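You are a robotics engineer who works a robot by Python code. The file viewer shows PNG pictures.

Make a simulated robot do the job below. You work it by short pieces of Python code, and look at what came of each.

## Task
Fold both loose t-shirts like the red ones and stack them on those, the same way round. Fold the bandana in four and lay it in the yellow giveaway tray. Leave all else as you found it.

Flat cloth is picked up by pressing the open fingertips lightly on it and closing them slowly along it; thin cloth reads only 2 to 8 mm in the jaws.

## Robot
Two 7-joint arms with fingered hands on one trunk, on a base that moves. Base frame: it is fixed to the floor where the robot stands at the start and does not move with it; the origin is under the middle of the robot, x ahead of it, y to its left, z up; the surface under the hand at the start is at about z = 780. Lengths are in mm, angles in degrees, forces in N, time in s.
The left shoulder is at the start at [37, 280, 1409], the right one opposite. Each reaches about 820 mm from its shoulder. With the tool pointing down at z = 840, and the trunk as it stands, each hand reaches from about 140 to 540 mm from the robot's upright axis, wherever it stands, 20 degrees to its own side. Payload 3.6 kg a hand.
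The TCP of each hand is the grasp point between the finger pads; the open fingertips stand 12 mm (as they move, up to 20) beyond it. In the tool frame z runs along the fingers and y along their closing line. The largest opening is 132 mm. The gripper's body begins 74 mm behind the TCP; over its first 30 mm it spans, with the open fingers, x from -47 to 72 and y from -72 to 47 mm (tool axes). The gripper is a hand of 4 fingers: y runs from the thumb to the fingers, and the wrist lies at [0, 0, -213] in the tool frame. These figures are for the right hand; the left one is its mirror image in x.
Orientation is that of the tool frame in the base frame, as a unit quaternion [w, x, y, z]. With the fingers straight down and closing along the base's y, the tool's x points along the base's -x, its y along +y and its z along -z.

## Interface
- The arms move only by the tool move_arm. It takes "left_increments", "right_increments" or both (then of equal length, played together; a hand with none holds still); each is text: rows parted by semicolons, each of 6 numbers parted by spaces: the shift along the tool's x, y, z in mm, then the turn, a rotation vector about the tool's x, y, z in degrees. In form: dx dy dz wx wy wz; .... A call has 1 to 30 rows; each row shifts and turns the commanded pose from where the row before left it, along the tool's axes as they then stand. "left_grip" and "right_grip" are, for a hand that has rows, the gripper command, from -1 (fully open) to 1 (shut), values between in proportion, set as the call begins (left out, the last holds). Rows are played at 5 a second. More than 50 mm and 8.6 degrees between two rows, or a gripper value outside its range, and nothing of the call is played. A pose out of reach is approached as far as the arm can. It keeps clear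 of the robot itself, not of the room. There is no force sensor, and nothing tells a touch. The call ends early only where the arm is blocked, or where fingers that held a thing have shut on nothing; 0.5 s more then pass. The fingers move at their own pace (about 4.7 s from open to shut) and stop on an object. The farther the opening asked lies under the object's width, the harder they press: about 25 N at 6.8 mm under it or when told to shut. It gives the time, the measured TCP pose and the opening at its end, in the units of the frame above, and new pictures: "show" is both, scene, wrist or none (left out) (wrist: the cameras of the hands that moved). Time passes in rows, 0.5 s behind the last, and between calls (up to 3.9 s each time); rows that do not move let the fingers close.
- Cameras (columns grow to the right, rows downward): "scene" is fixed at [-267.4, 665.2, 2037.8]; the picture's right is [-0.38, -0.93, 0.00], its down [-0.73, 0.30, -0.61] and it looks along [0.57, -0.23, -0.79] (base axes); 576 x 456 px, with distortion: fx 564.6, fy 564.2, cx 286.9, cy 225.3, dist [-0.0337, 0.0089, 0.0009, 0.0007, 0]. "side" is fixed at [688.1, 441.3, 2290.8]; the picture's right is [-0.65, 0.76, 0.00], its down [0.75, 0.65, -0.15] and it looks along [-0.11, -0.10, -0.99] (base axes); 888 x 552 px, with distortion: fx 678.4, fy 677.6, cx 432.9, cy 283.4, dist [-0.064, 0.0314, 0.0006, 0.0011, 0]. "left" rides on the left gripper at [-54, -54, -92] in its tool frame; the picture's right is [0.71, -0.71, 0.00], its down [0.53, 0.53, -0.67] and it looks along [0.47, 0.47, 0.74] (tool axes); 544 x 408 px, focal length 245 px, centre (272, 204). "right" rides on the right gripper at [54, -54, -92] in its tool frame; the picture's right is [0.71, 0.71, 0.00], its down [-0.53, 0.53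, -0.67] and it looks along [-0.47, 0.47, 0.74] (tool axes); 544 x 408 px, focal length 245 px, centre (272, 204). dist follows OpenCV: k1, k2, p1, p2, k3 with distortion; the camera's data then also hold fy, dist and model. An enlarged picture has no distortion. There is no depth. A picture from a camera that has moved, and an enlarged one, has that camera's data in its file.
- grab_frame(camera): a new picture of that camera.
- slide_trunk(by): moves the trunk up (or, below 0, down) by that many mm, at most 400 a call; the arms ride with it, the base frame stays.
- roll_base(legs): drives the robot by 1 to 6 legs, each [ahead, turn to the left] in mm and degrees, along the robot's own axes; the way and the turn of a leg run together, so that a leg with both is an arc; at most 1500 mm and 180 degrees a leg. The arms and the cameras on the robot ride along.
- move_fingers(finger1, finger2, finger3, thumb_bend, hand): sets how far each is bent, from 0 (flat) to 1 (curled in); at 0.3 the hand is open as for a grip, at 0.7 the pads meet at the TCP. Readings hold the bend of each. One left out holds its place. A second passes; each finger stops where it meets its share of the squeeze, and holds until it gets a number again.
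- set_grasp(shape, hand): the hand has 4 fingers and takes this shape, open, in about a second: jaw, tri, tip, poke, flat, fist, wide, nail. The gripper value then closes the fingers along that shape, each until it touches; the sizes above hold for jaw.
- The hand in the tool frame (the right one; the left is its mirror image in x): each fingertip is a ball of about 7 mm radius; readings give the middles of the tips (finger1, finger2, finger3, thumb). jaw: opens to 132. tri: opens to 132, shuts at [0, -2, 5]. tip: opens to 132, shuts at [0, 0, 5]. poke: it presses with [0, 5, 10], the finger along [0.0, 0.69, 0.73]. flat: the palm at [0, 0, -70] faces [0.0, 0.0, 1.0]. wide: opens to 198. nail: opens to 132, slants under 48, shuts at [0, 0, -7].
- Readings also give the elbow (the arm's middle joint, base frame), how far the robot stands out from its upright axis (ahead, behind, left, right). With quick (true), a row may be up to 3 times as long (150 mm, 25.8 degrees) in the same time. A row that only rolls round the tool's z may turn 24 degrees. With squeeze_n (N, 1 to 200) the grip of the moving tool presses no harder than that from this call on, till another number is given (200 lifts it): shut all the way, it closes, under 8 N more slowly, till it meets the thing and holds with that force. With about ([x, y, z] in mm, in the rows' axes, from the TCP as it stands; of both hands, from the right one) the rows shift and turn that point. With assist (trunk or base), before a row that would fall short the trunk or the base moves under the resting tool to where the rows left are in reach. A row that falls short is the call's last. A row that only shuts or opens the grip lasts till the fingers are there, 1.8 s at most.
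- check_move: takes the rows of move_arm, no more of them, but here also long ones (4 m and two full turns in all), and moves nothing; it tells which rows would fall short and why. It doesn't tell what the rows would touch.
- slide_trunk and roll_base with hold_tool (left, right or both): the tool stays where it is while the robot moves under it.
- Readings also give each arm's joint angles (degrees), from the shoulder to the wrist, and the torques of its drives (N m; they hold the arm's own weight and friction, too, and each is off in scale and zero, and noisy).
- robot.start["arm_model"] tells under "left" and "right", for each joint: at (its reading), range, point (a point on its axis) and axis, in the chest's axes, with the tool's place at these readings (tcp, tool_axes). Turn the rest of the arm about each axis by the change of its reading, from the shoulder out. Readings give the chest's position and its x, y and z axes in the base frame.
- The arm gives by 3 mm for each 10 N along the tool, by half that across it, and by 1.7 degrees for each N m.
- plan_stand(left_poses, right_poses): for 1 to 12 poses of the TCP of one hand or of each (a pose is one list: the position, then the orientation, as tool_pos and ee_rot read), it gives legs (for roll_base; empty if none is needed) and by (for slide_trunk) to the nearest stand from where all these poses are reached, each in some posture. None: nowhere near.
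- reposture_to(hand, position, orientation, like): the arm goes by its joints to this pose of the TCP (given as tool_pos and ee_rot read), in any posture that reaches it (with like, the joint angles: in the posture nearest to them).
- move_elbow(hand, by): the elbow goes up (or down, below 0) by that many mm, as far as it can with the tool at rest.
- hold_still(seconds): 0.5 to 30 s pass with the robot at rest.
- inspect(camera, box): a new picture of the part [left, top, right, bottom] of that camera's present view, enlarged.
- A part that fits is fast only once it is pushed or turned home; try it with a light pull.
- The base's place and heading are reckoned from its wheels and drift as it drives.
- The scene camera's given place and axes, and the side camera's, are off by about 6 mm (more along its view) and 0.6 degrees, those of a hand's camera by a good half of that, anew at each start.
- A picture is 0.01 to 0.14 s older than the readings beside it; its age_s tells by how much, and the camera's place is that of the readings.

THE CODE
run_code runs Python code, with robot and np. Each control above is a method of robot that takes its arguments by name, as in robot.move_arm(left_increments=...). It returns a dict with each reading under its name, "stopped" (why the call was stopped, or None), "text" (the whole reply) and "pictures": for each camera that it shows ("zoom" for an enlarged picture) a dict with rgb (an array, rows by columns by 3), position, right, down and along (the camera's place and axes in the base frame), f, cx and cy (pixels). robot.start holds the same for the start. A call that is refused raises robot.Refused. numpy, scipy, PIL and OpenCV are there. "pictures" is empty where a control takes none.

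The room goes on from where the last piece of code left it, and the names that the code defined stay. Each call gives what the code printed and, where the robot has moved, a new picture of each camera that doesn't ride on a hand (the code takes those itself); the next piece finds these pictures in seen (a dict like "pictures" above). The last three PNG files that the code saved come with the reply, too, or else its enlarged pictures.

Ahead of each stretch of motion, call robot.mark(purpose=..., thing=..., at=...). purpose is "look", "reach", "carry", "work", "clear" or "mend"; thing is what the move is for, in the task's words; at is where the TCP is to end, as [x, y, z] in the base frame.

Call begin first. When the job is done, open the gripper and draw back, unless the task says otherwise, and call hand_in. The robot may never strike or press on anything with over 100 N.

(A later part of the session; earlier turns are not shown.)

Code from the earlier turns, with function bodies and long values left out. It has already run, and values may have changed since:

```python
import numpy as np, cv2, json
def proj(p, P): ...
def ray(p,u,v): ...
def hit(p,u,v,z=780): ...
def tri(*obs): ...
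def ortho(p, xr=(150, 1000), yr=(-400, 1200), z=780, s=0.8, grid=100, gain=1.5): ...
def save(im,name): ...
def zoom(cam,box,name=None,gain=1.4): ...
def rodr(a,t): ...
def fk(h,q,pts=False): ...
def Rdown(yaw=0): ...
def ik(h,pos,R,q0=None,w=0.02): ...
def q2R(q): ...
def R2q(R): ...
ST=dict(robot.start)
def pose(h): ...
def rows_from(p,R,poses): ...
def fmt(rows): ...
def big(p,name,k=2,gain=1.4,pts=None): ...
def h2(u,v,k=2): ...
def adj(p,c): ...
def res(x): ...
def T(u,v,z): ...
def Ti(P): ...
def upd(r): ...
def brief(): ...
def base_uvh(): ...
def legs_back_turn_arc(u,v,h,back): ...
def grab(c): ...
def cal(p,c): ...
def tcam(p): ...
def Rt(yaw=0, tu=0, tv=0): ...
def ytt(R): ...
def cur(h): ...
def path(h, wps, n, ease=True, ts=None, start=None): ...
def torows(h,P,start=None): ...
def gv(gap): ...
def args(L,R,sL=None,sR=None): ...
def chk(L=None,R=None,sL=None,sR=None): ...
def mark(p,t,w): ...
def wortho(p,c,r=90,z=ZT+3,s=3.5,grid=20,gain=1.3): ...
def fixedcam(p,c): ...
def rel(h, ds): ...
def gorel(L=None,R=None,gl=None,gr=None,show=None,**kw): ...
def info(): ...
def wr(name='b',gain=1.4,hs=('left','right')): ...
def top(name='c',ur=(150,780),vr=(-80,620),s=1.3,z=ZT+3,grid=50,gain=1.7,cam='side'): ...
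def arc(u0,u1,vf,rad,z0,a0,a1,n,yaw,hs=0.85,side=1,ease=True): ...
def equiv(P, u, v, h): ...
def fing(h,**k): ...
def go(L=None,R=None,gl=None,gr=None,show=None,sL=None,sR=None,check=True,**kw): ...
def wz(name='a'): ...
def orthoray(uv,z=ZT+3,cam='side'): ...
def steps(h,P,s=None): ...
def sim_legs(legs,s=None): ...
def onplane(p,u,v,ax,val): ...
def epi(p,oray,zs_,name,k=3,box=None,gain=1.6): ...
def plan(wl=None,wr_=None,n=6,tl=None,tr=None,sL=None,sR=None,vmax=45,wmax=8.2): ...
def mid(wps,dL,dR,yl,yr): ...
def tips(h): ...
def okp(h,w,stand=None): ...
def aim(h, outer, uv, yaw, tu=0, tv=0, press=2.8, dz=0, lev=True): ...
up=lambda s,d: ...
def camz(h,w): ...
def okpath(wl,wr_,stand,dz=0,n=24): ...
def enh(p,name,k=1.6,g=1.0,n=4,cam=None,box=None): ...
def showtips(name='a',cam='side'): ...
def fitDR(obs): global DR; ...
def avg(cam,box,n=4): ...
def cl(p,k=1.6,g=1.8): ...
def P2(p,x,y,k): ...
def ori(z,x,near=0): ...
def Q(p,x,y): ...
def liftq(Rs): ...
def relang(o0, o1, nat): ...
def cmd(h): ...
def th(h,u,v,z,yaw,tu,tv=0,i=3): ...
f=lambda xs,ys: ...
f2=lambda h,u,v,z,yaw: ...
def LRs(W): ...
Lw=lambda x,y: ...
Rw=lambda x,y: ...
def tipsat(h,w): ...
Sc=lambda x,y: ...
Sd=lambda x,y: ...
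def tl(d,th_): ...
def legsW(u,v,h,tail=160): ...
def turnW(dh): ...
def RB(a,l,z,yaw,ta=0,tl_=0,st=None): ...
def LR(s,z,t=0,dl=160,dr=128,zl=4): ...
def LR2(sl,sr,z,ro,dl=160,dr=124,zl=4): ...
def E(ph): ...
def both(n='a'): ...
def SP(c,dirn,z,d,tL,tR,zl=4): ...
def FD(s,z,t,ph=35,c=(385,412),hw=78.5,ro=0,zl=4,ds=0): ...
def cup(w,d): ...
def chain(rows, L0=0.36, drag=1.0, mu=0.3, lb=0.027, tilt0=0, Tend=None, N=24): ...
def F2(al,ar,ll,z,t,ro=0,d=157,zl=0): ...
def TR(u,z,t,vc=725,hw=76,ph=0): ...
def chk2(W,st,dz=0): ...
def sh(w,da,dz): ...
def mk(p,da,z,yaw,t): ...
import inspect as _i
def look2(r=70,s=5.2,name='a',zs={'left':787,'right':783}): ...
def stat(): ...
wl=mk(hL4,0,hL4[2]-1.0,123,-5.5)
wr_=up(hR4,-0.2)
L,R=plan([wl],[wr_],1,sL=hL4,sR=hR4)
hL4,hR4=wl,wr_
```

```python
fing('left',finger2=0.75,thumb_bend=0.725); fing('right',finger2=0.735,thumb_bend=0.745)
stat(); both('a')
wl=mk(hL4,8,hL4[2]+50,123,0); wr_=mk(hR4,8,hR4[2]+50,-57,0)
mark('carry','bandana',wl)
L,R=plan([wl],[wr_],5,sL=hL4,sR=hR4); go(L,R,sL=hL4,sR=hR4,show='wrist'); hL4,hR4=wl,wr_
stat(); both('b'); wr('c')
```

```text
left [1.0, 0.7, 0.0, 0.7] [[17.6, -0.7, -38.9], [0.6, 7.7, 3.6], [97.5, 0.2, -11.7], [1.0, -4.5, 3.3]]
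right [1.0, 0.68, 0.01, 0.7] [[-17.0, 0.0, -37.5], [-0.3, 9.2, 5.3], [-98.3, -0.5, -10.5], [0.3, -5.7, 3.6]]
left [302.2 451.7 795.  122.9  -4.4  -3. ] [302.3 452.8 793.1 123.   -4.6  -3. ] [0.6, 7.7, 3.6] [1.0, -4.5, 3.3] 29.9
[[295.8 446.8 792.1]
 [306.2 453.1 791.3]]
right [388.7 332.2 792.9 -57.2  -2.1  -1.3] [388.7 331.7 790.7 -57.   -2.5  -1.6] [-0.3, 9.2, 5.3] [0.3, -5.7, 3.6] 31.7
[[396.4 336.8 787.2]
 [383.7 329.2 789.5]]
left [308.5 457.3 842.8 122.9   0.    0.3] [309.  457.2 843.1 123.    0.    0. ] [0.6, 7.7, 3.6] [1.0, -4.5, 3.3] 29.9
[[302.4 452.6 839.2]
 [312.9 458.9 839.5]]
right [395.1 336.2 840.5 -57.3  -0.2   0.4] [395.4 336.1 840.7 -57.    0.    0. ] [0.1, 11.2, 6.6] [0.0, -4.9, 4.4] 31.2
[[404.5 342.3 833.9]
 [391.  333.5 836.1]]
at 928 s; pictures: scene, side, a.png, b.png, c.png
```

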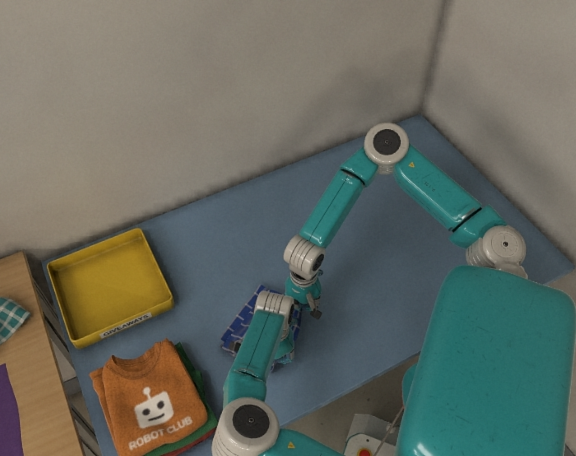

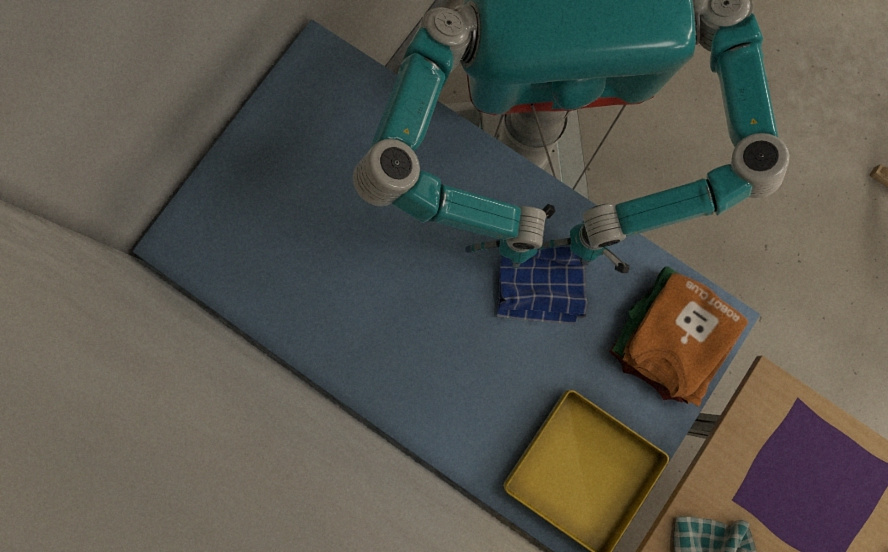

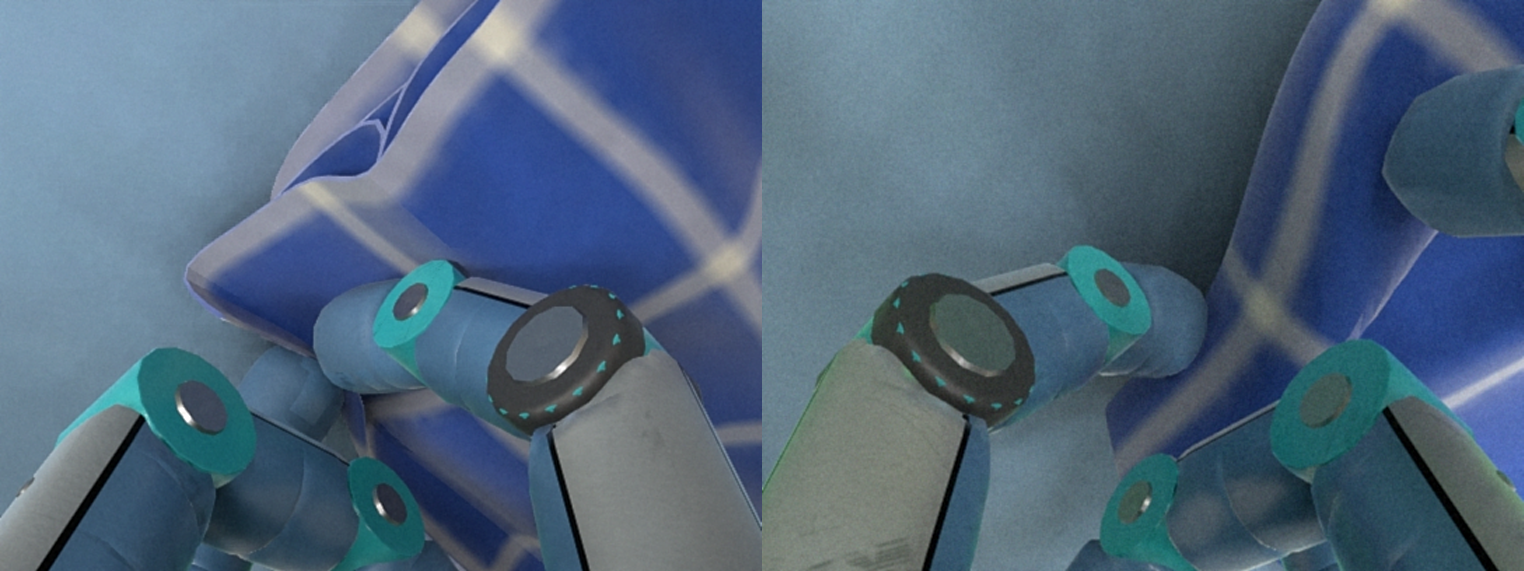

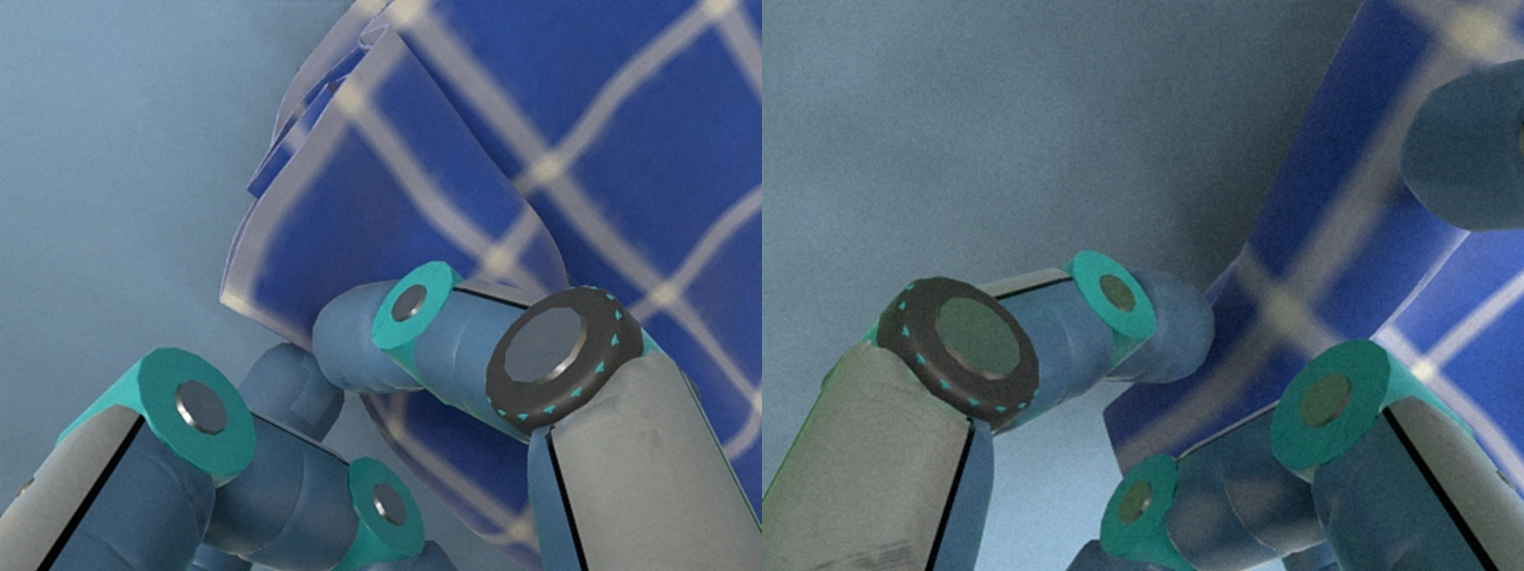

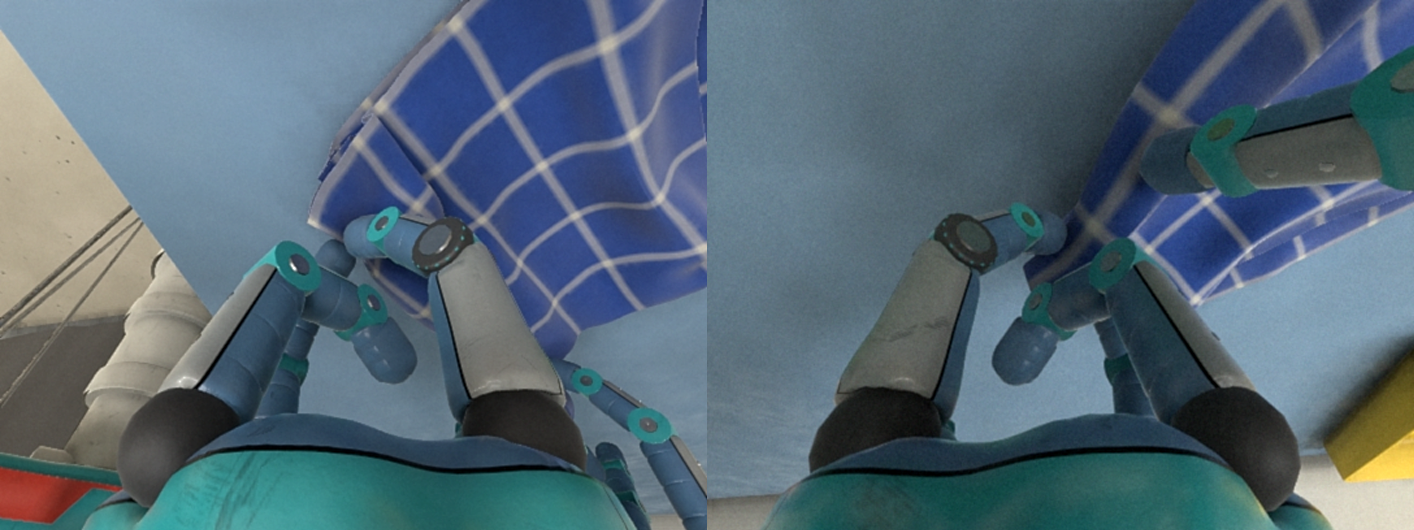

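```python
top('a',ur=(220,600),vr=(240,620),s=2.2)
p=zoom('scene',[205,255,345,395]); big(p,'b',1.5,1.5) if False else save(np.clip(p['rgb']*1.6,0,255).astype(np.uint8),'b')
p=robot.inspect(camera='left',box=[150,0,544,330])['pictures']['zoom']
save(wortho(p,(350,430),r=120,z=786,s=3.6,grid=20,gain=1.5),'c')
```

```text
at 928 s; pictures: a.png, b.png, c.png
```

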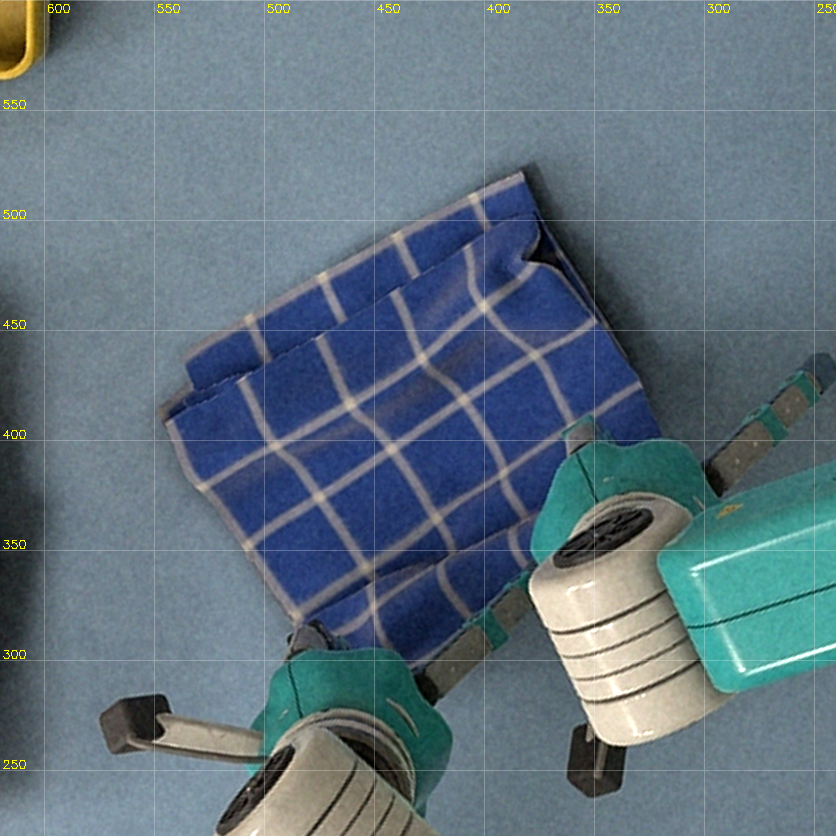

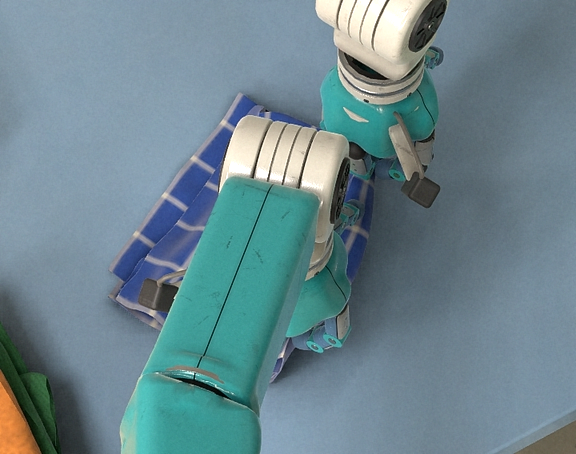

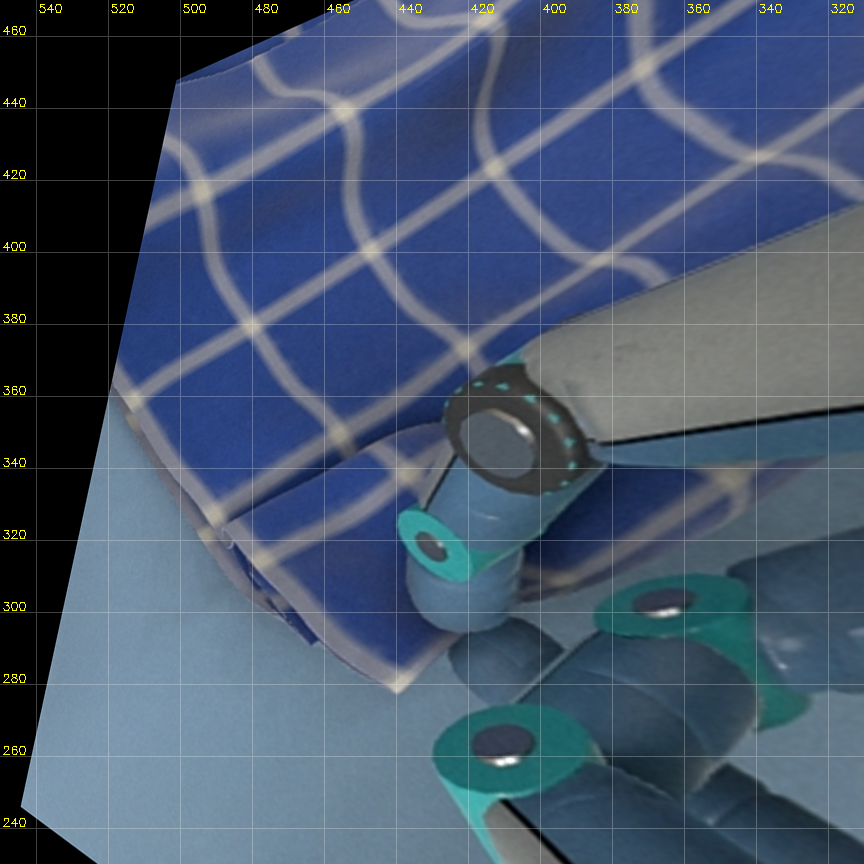

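```python
p=avg('left',[225,130,330,240],3); big(p,'a',1.5,1.8)
p=avg('left',[215,60,330,190],3); big(p,'b',1.5,1.8)
p=avg('right',[225,130,330,240],3); big(p,'c',1.5,2.0)
```

```text
at 928 s; pictures: a.png, b.png, c.png
```

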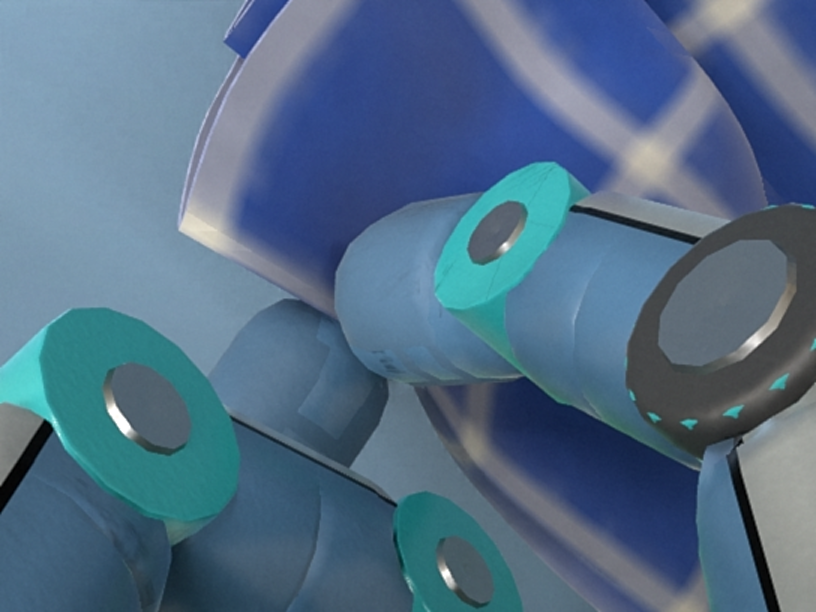

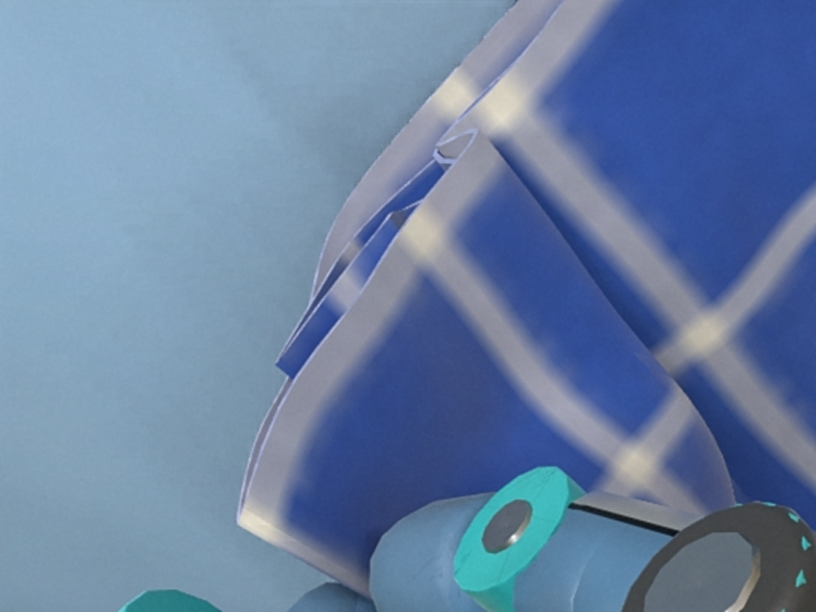

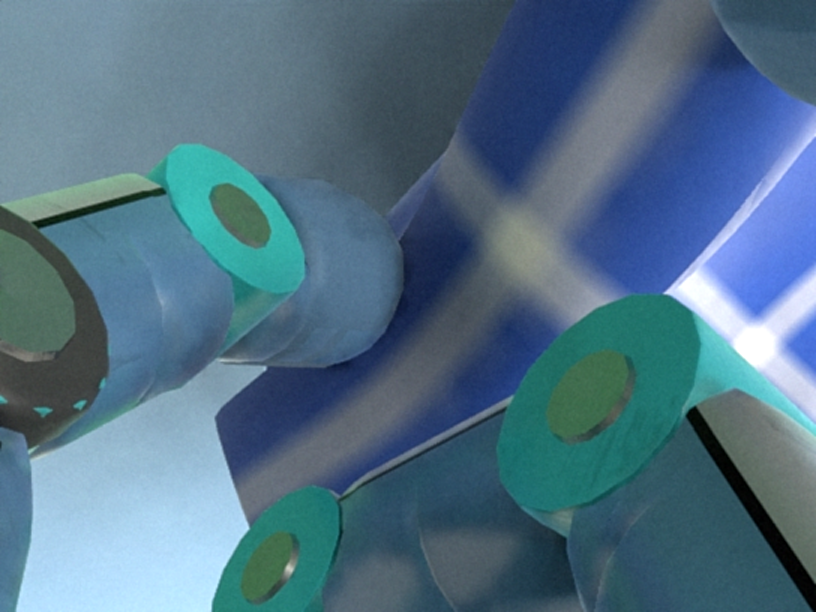

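```python
wl=sh(hL4,35,85); wr_=sh(hR4,35,88)
mark('carry','bandana',wl)
L,R=plan([wl],[wr_],6,sL=hL4,sR=hR4); go(L,R,sL=hL4,sR=hR4,show='wrist'); hL4,hR4=wl,wr_
stat(); both('b'); wr('c')
p=zoom('scene',[195,225,355,385]); save(np.clip(p['rgb']*1.6,0,255).astype(np.uint8),'a')
```

```text
left [337.4 475.5 927.8 122.8   0.    0.3] [338.3 476.3 928.1 123.    0.    0. ] [0.6, 7.7, 3.6] [1.0, -4.5, 3.3] 29.9
[[331.3 470.9 924.2]
 [341.7 477.1 924.5]]
right [424.5 353.7 928.9 -57.3  -0.2   0.3] [424.8 355.1 928.7 -57.    0.    0. ] [0.1, 11.2, 6.6] [-0.5, -5.9, 4.0] 31.0
[[433.8 359.9 922.3]
 [419.8 350.2 924.9]]
at 930 s; pictures: scene, side, b.png, c.png, a.png
```

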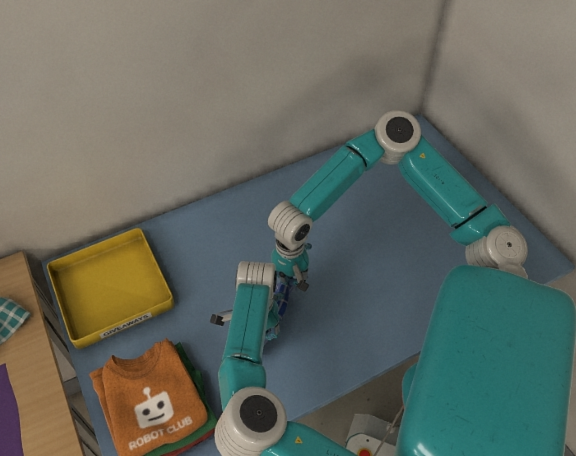

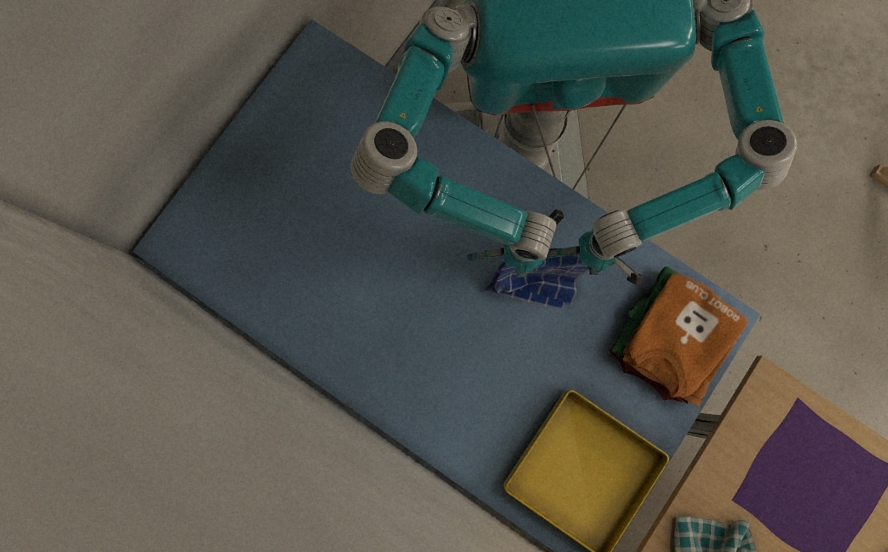

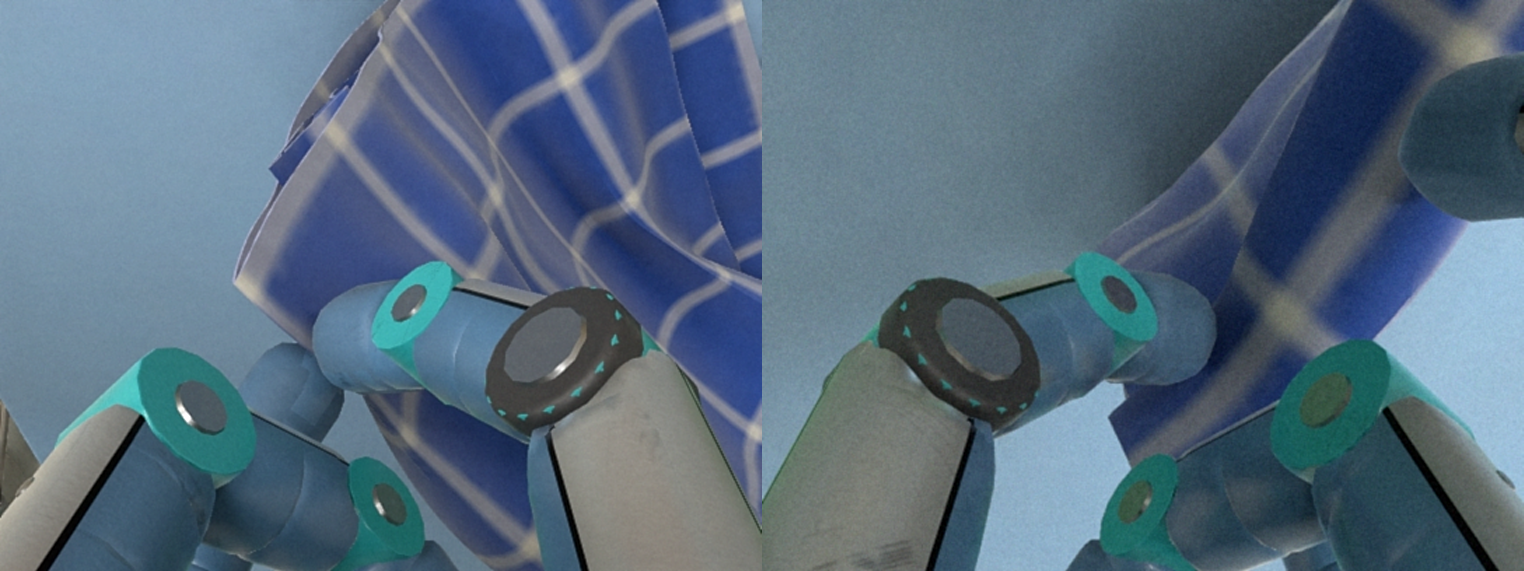

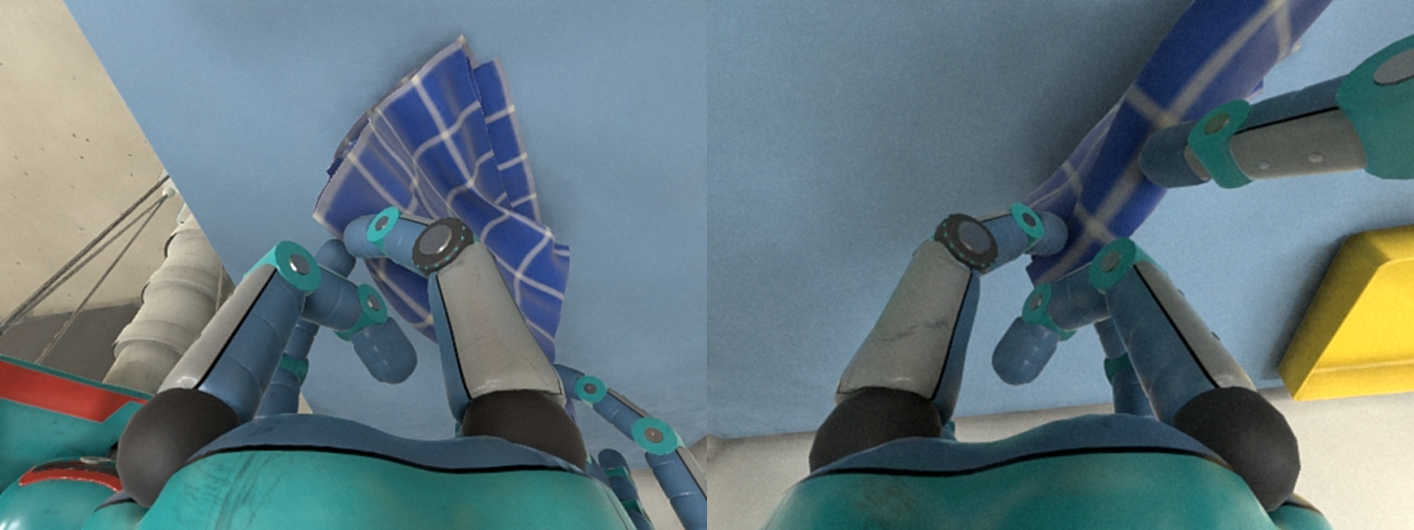

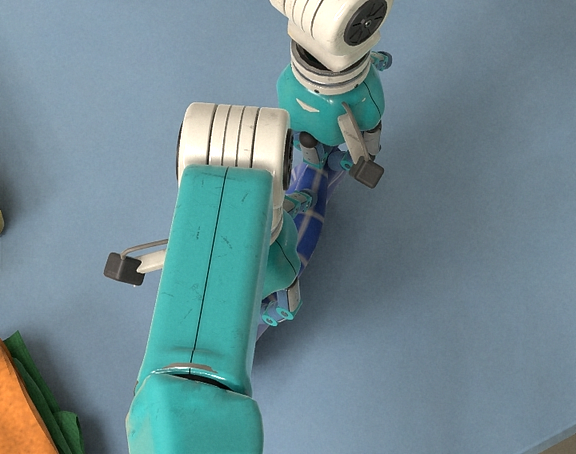

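```python
p=avg('side',[470,225,620,330],3); big(p,'a',1.6,1.9)
p=avg('left',[230,10,480,260],2); big(p,'b',1.6,1.6)
print(base_uvh())
```

```text
[-31.93 188.42  38.41]
at 930 s; pictures: a.png, b.png
```

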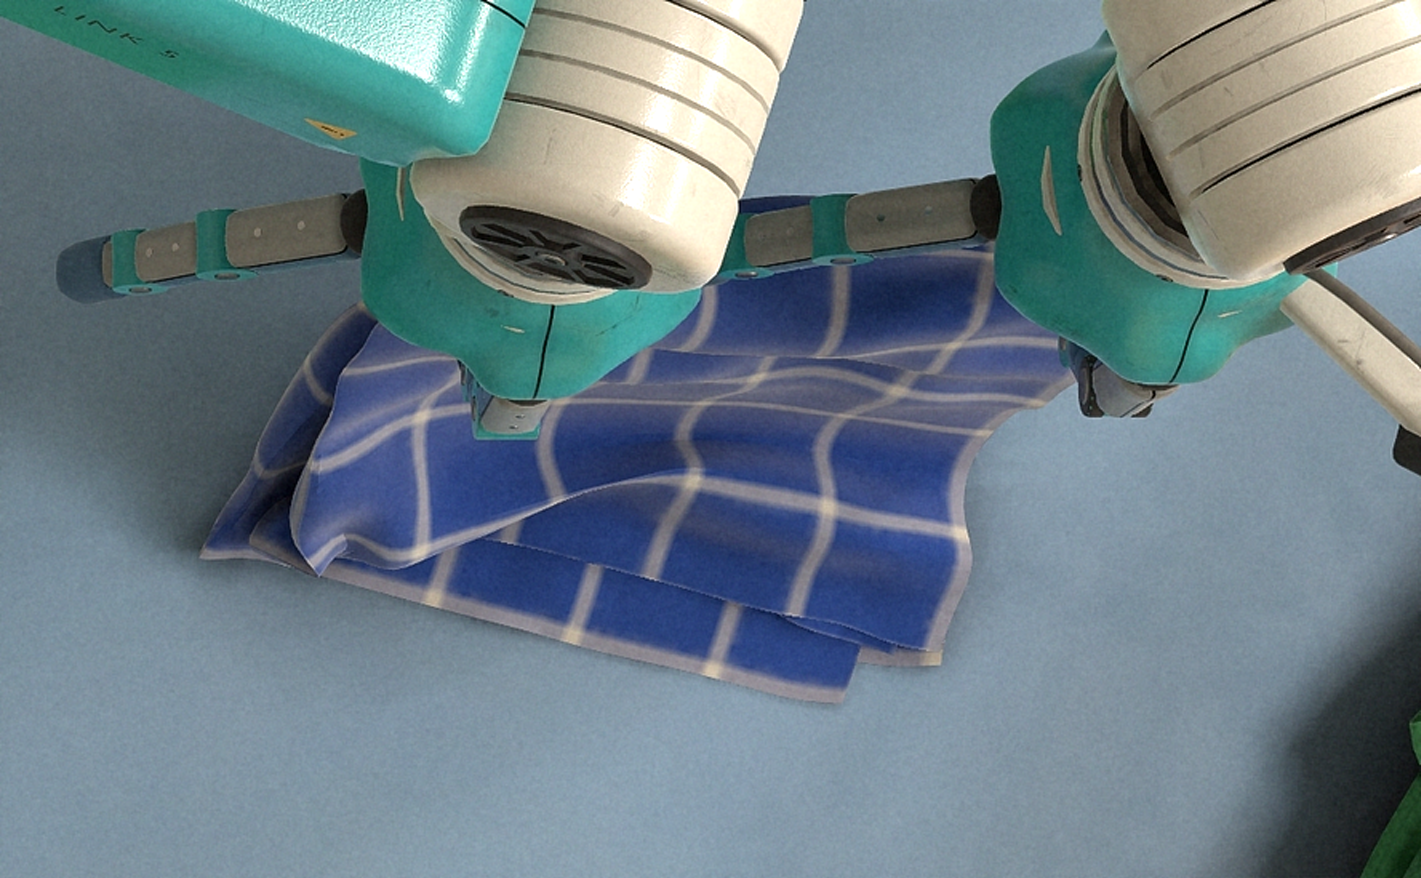

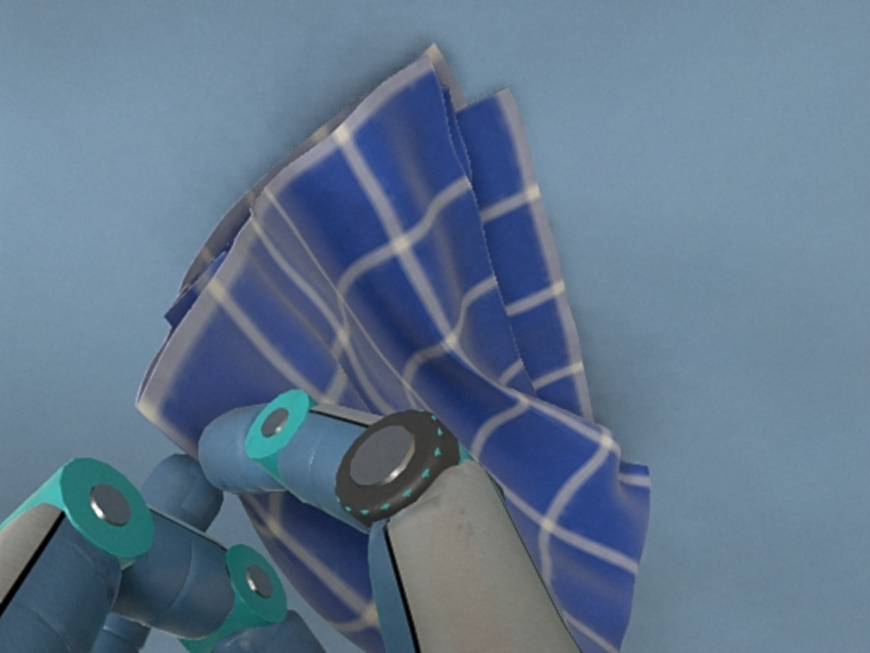

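```python
st=base_uvh(); print(st)
c=(np.array(hL4[:2])+np.array(hR4[:2]))/2; a_,l_=E(st[2]); print((c-st[:2])@a_,(c-st[:2])@l_, np.linalg.norm(np.array(hL4[:2])-np.array(hR4[:2])))
wl=RB(420,76,1090,90); wr_=RB(420,-76,1091,-90)
print(np.round(wl,1),np.round(wr_,1))
L,R=plan([sh(hL4,4,70),wl],[sh(hR4,4,70),wr_],9,sL=hL4,sR=hR4); print(len(L),chk(L,R,hL4,hR4))
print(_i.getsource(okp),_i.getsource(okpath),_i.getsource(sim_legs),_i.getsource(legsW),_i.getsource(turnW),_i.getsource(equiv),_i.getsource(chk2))
```

```text
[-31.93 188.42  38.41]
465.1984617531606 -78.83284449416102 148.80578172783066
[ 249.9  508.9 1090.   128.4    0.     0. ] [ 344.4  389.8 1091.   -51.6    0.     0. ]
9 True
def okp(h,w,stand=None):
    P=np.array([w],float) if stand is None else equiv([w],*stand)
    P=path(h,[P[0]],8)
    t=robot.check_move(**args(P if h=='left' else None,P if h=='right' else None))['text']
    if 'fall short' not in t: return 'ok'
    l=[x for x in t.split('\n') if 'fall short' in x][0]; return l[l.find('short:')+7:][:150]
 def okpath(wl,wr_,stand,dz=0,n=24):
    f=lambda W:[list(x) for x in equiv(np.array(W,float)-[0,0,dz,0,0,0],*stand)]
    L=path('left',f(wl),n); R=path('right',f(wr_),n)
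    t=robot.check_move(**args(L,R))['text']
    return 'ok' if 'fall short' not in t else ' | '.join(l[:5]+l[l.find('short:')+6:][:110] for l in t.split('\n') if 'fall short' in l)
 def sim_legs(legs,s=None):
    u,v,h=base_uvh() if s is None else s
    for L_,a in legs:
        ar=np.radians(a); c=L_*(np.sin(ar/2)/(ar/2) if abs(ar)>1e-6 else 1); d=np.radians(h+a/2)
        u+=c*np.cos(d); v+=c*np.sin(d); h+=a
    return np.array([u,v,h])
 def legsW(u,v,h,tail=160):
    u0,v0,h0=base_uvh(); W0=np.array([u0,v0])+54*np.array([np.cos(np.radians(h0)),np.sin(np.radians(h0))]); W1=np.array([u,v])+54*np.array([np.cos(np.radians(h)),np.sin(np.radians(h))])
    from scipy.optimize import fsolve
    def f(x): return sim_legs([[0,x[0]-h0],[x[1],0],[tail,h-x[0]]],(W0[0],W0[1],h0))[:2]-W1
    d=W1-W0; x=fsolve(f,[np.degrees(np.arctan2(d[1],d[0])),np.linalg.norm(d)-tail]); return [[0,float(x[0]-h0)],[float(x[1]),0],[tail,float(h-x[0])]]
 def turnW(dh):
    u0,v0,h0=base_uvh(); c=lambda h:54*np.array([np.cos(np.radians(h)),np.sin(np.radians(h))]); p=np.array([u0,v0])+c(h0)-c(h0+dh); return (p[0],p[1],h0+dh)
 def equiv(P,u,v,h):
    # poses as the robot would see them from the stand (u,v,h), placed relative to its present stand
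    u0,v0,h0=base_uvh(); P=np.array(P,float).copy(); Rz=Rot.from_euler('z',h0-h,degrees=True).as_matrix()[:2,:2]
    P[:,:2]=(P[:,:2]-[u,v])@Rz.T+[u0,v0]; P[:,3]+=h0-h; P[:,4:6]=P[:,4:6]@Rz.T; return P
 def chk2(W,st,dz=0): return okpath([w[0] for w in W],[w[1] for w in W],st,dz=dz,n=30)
at 930 s; pictures: scene, side
```

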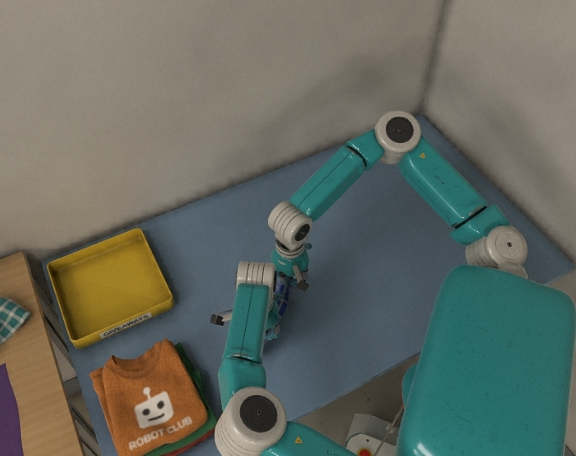

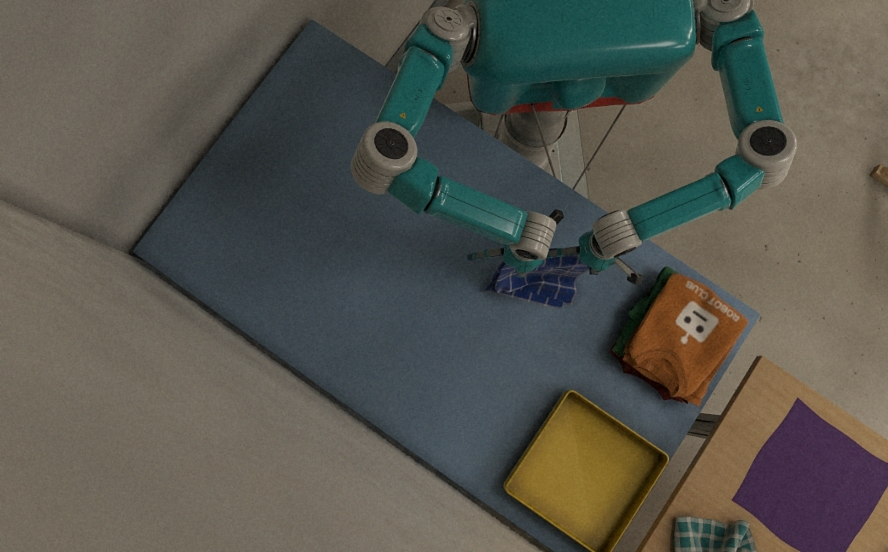

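```python
wl=RB(430,74.5,1095,90); wr_=RB(430,-74.5,1095,-90)
mark('carry','bandana',wl)
L,R=plan([sh(hL4,4,70),wl],[sh(hR4,4,70),wr_],10,sL=hL4,sR=hR4); go(L,R,sL=hL4,sR=hR4,show='wrist'); hL4,hR4=wl,wr_
stat(); wr('c')
p=avg('left',[215,40,445,300],2); big(p,'b',1.6,1.6)
p=avg('scene',[205,225,355,385],2); big(p,'a',1.6,1.7)
```

```text
left [ 257.5  513.4 1094.9  128.4    0.1    0.1] [ 258.7  514.  1095.   128.4    0.     0. ] [0.6, 7.7, 3.6] [1.0, -4.5, 3.3] 30.1
[[ 251.8  508.2 1091.3]
 [ 261.6  515.5 1091.6]]
right [ 350.4  395.7 1095.   -51.7    0.1    0.1] [ 351.3  397.2 1095.   -51.6    0.     0. ] [0.1, 11.2, 6.6] [-0.5, -5.9, 4.0] 30.9
[[ 359.2  402.7 1088.4]
 [ 346.1  391.7 1091. ]]
at 933 s; pictures: scene, side, c.png, b.png, a.png
```

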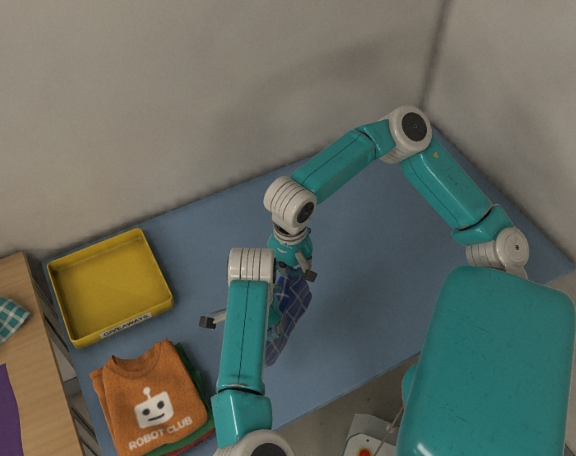

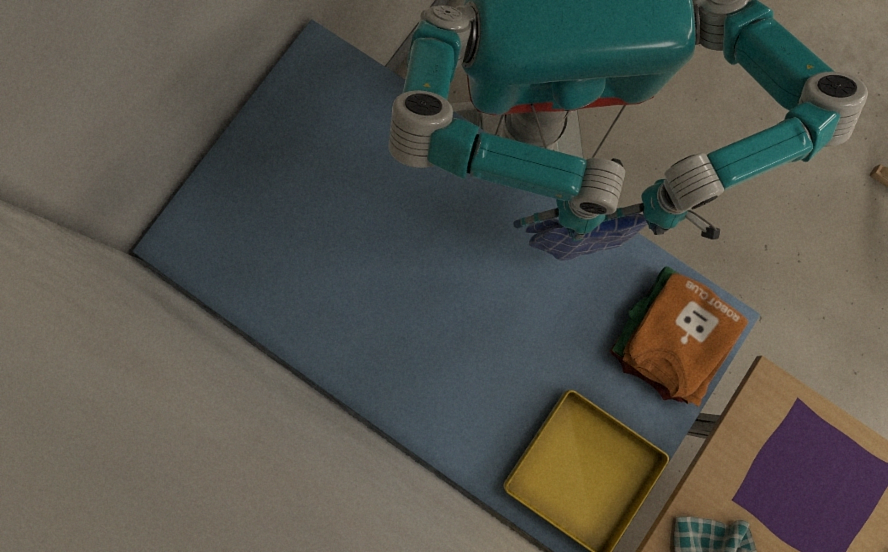

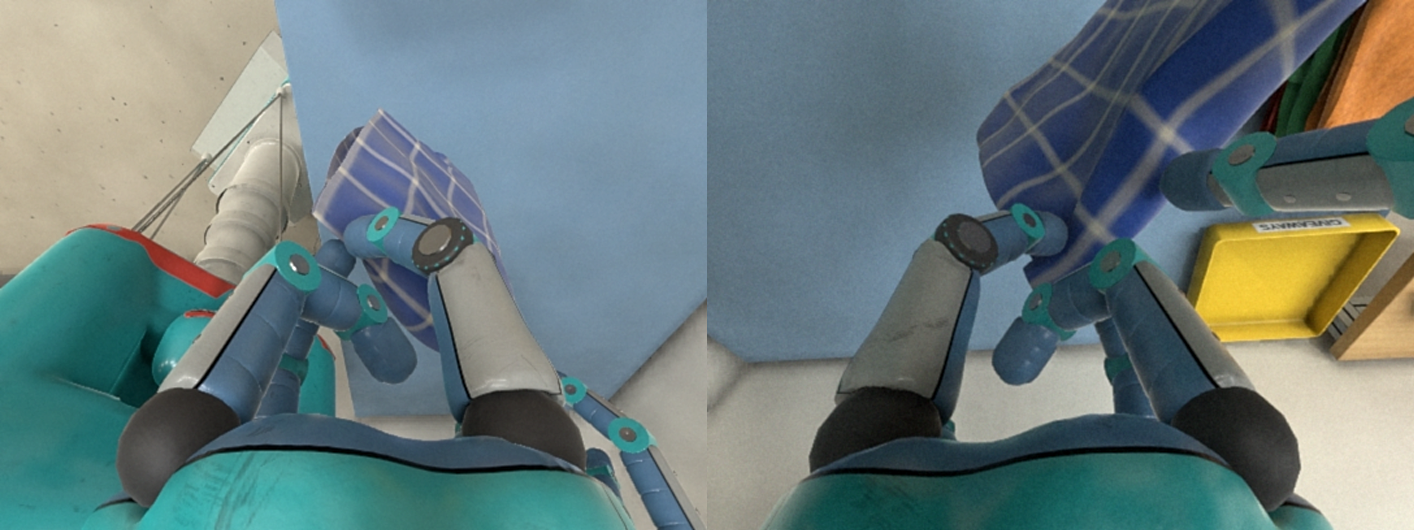

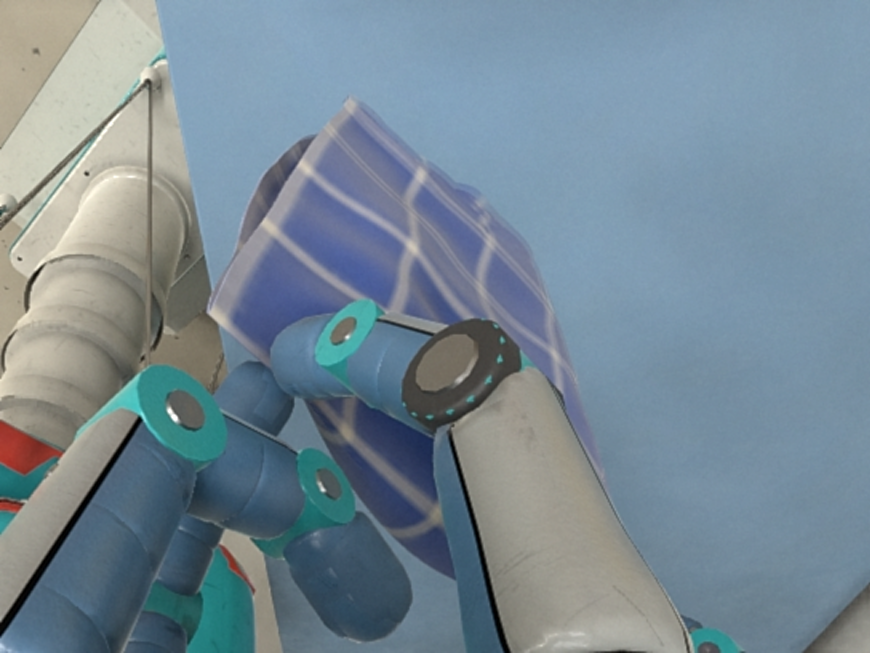

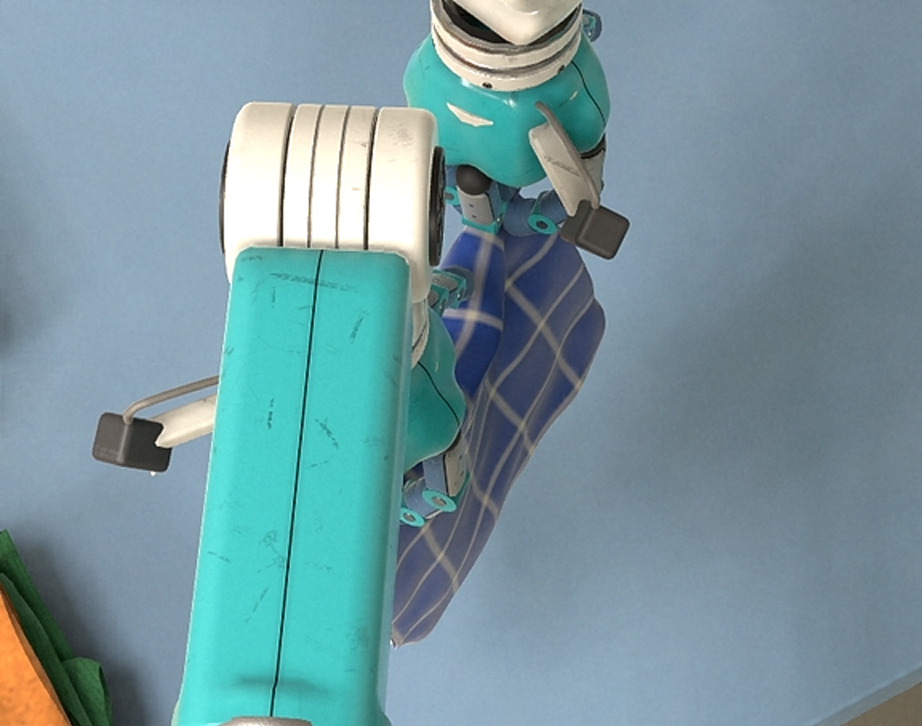

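```python
pS=avg('side',[505,185,665,275],3); big(pS,'a',1.6,2.0)
pC=avg('scene',[235,260,335,375],3); big(pC,'b',1.8,1.8)
pL=avg('left',[215,60,400,260],2); big(pL,'c',1.6,1.6)
print(pS['rgb'].shape,pC['rgb'].shape)
```

```text
(549, 888, 3) (454, 576, 3)
at 933 s; pictures: a.png, b.png, c.png
```

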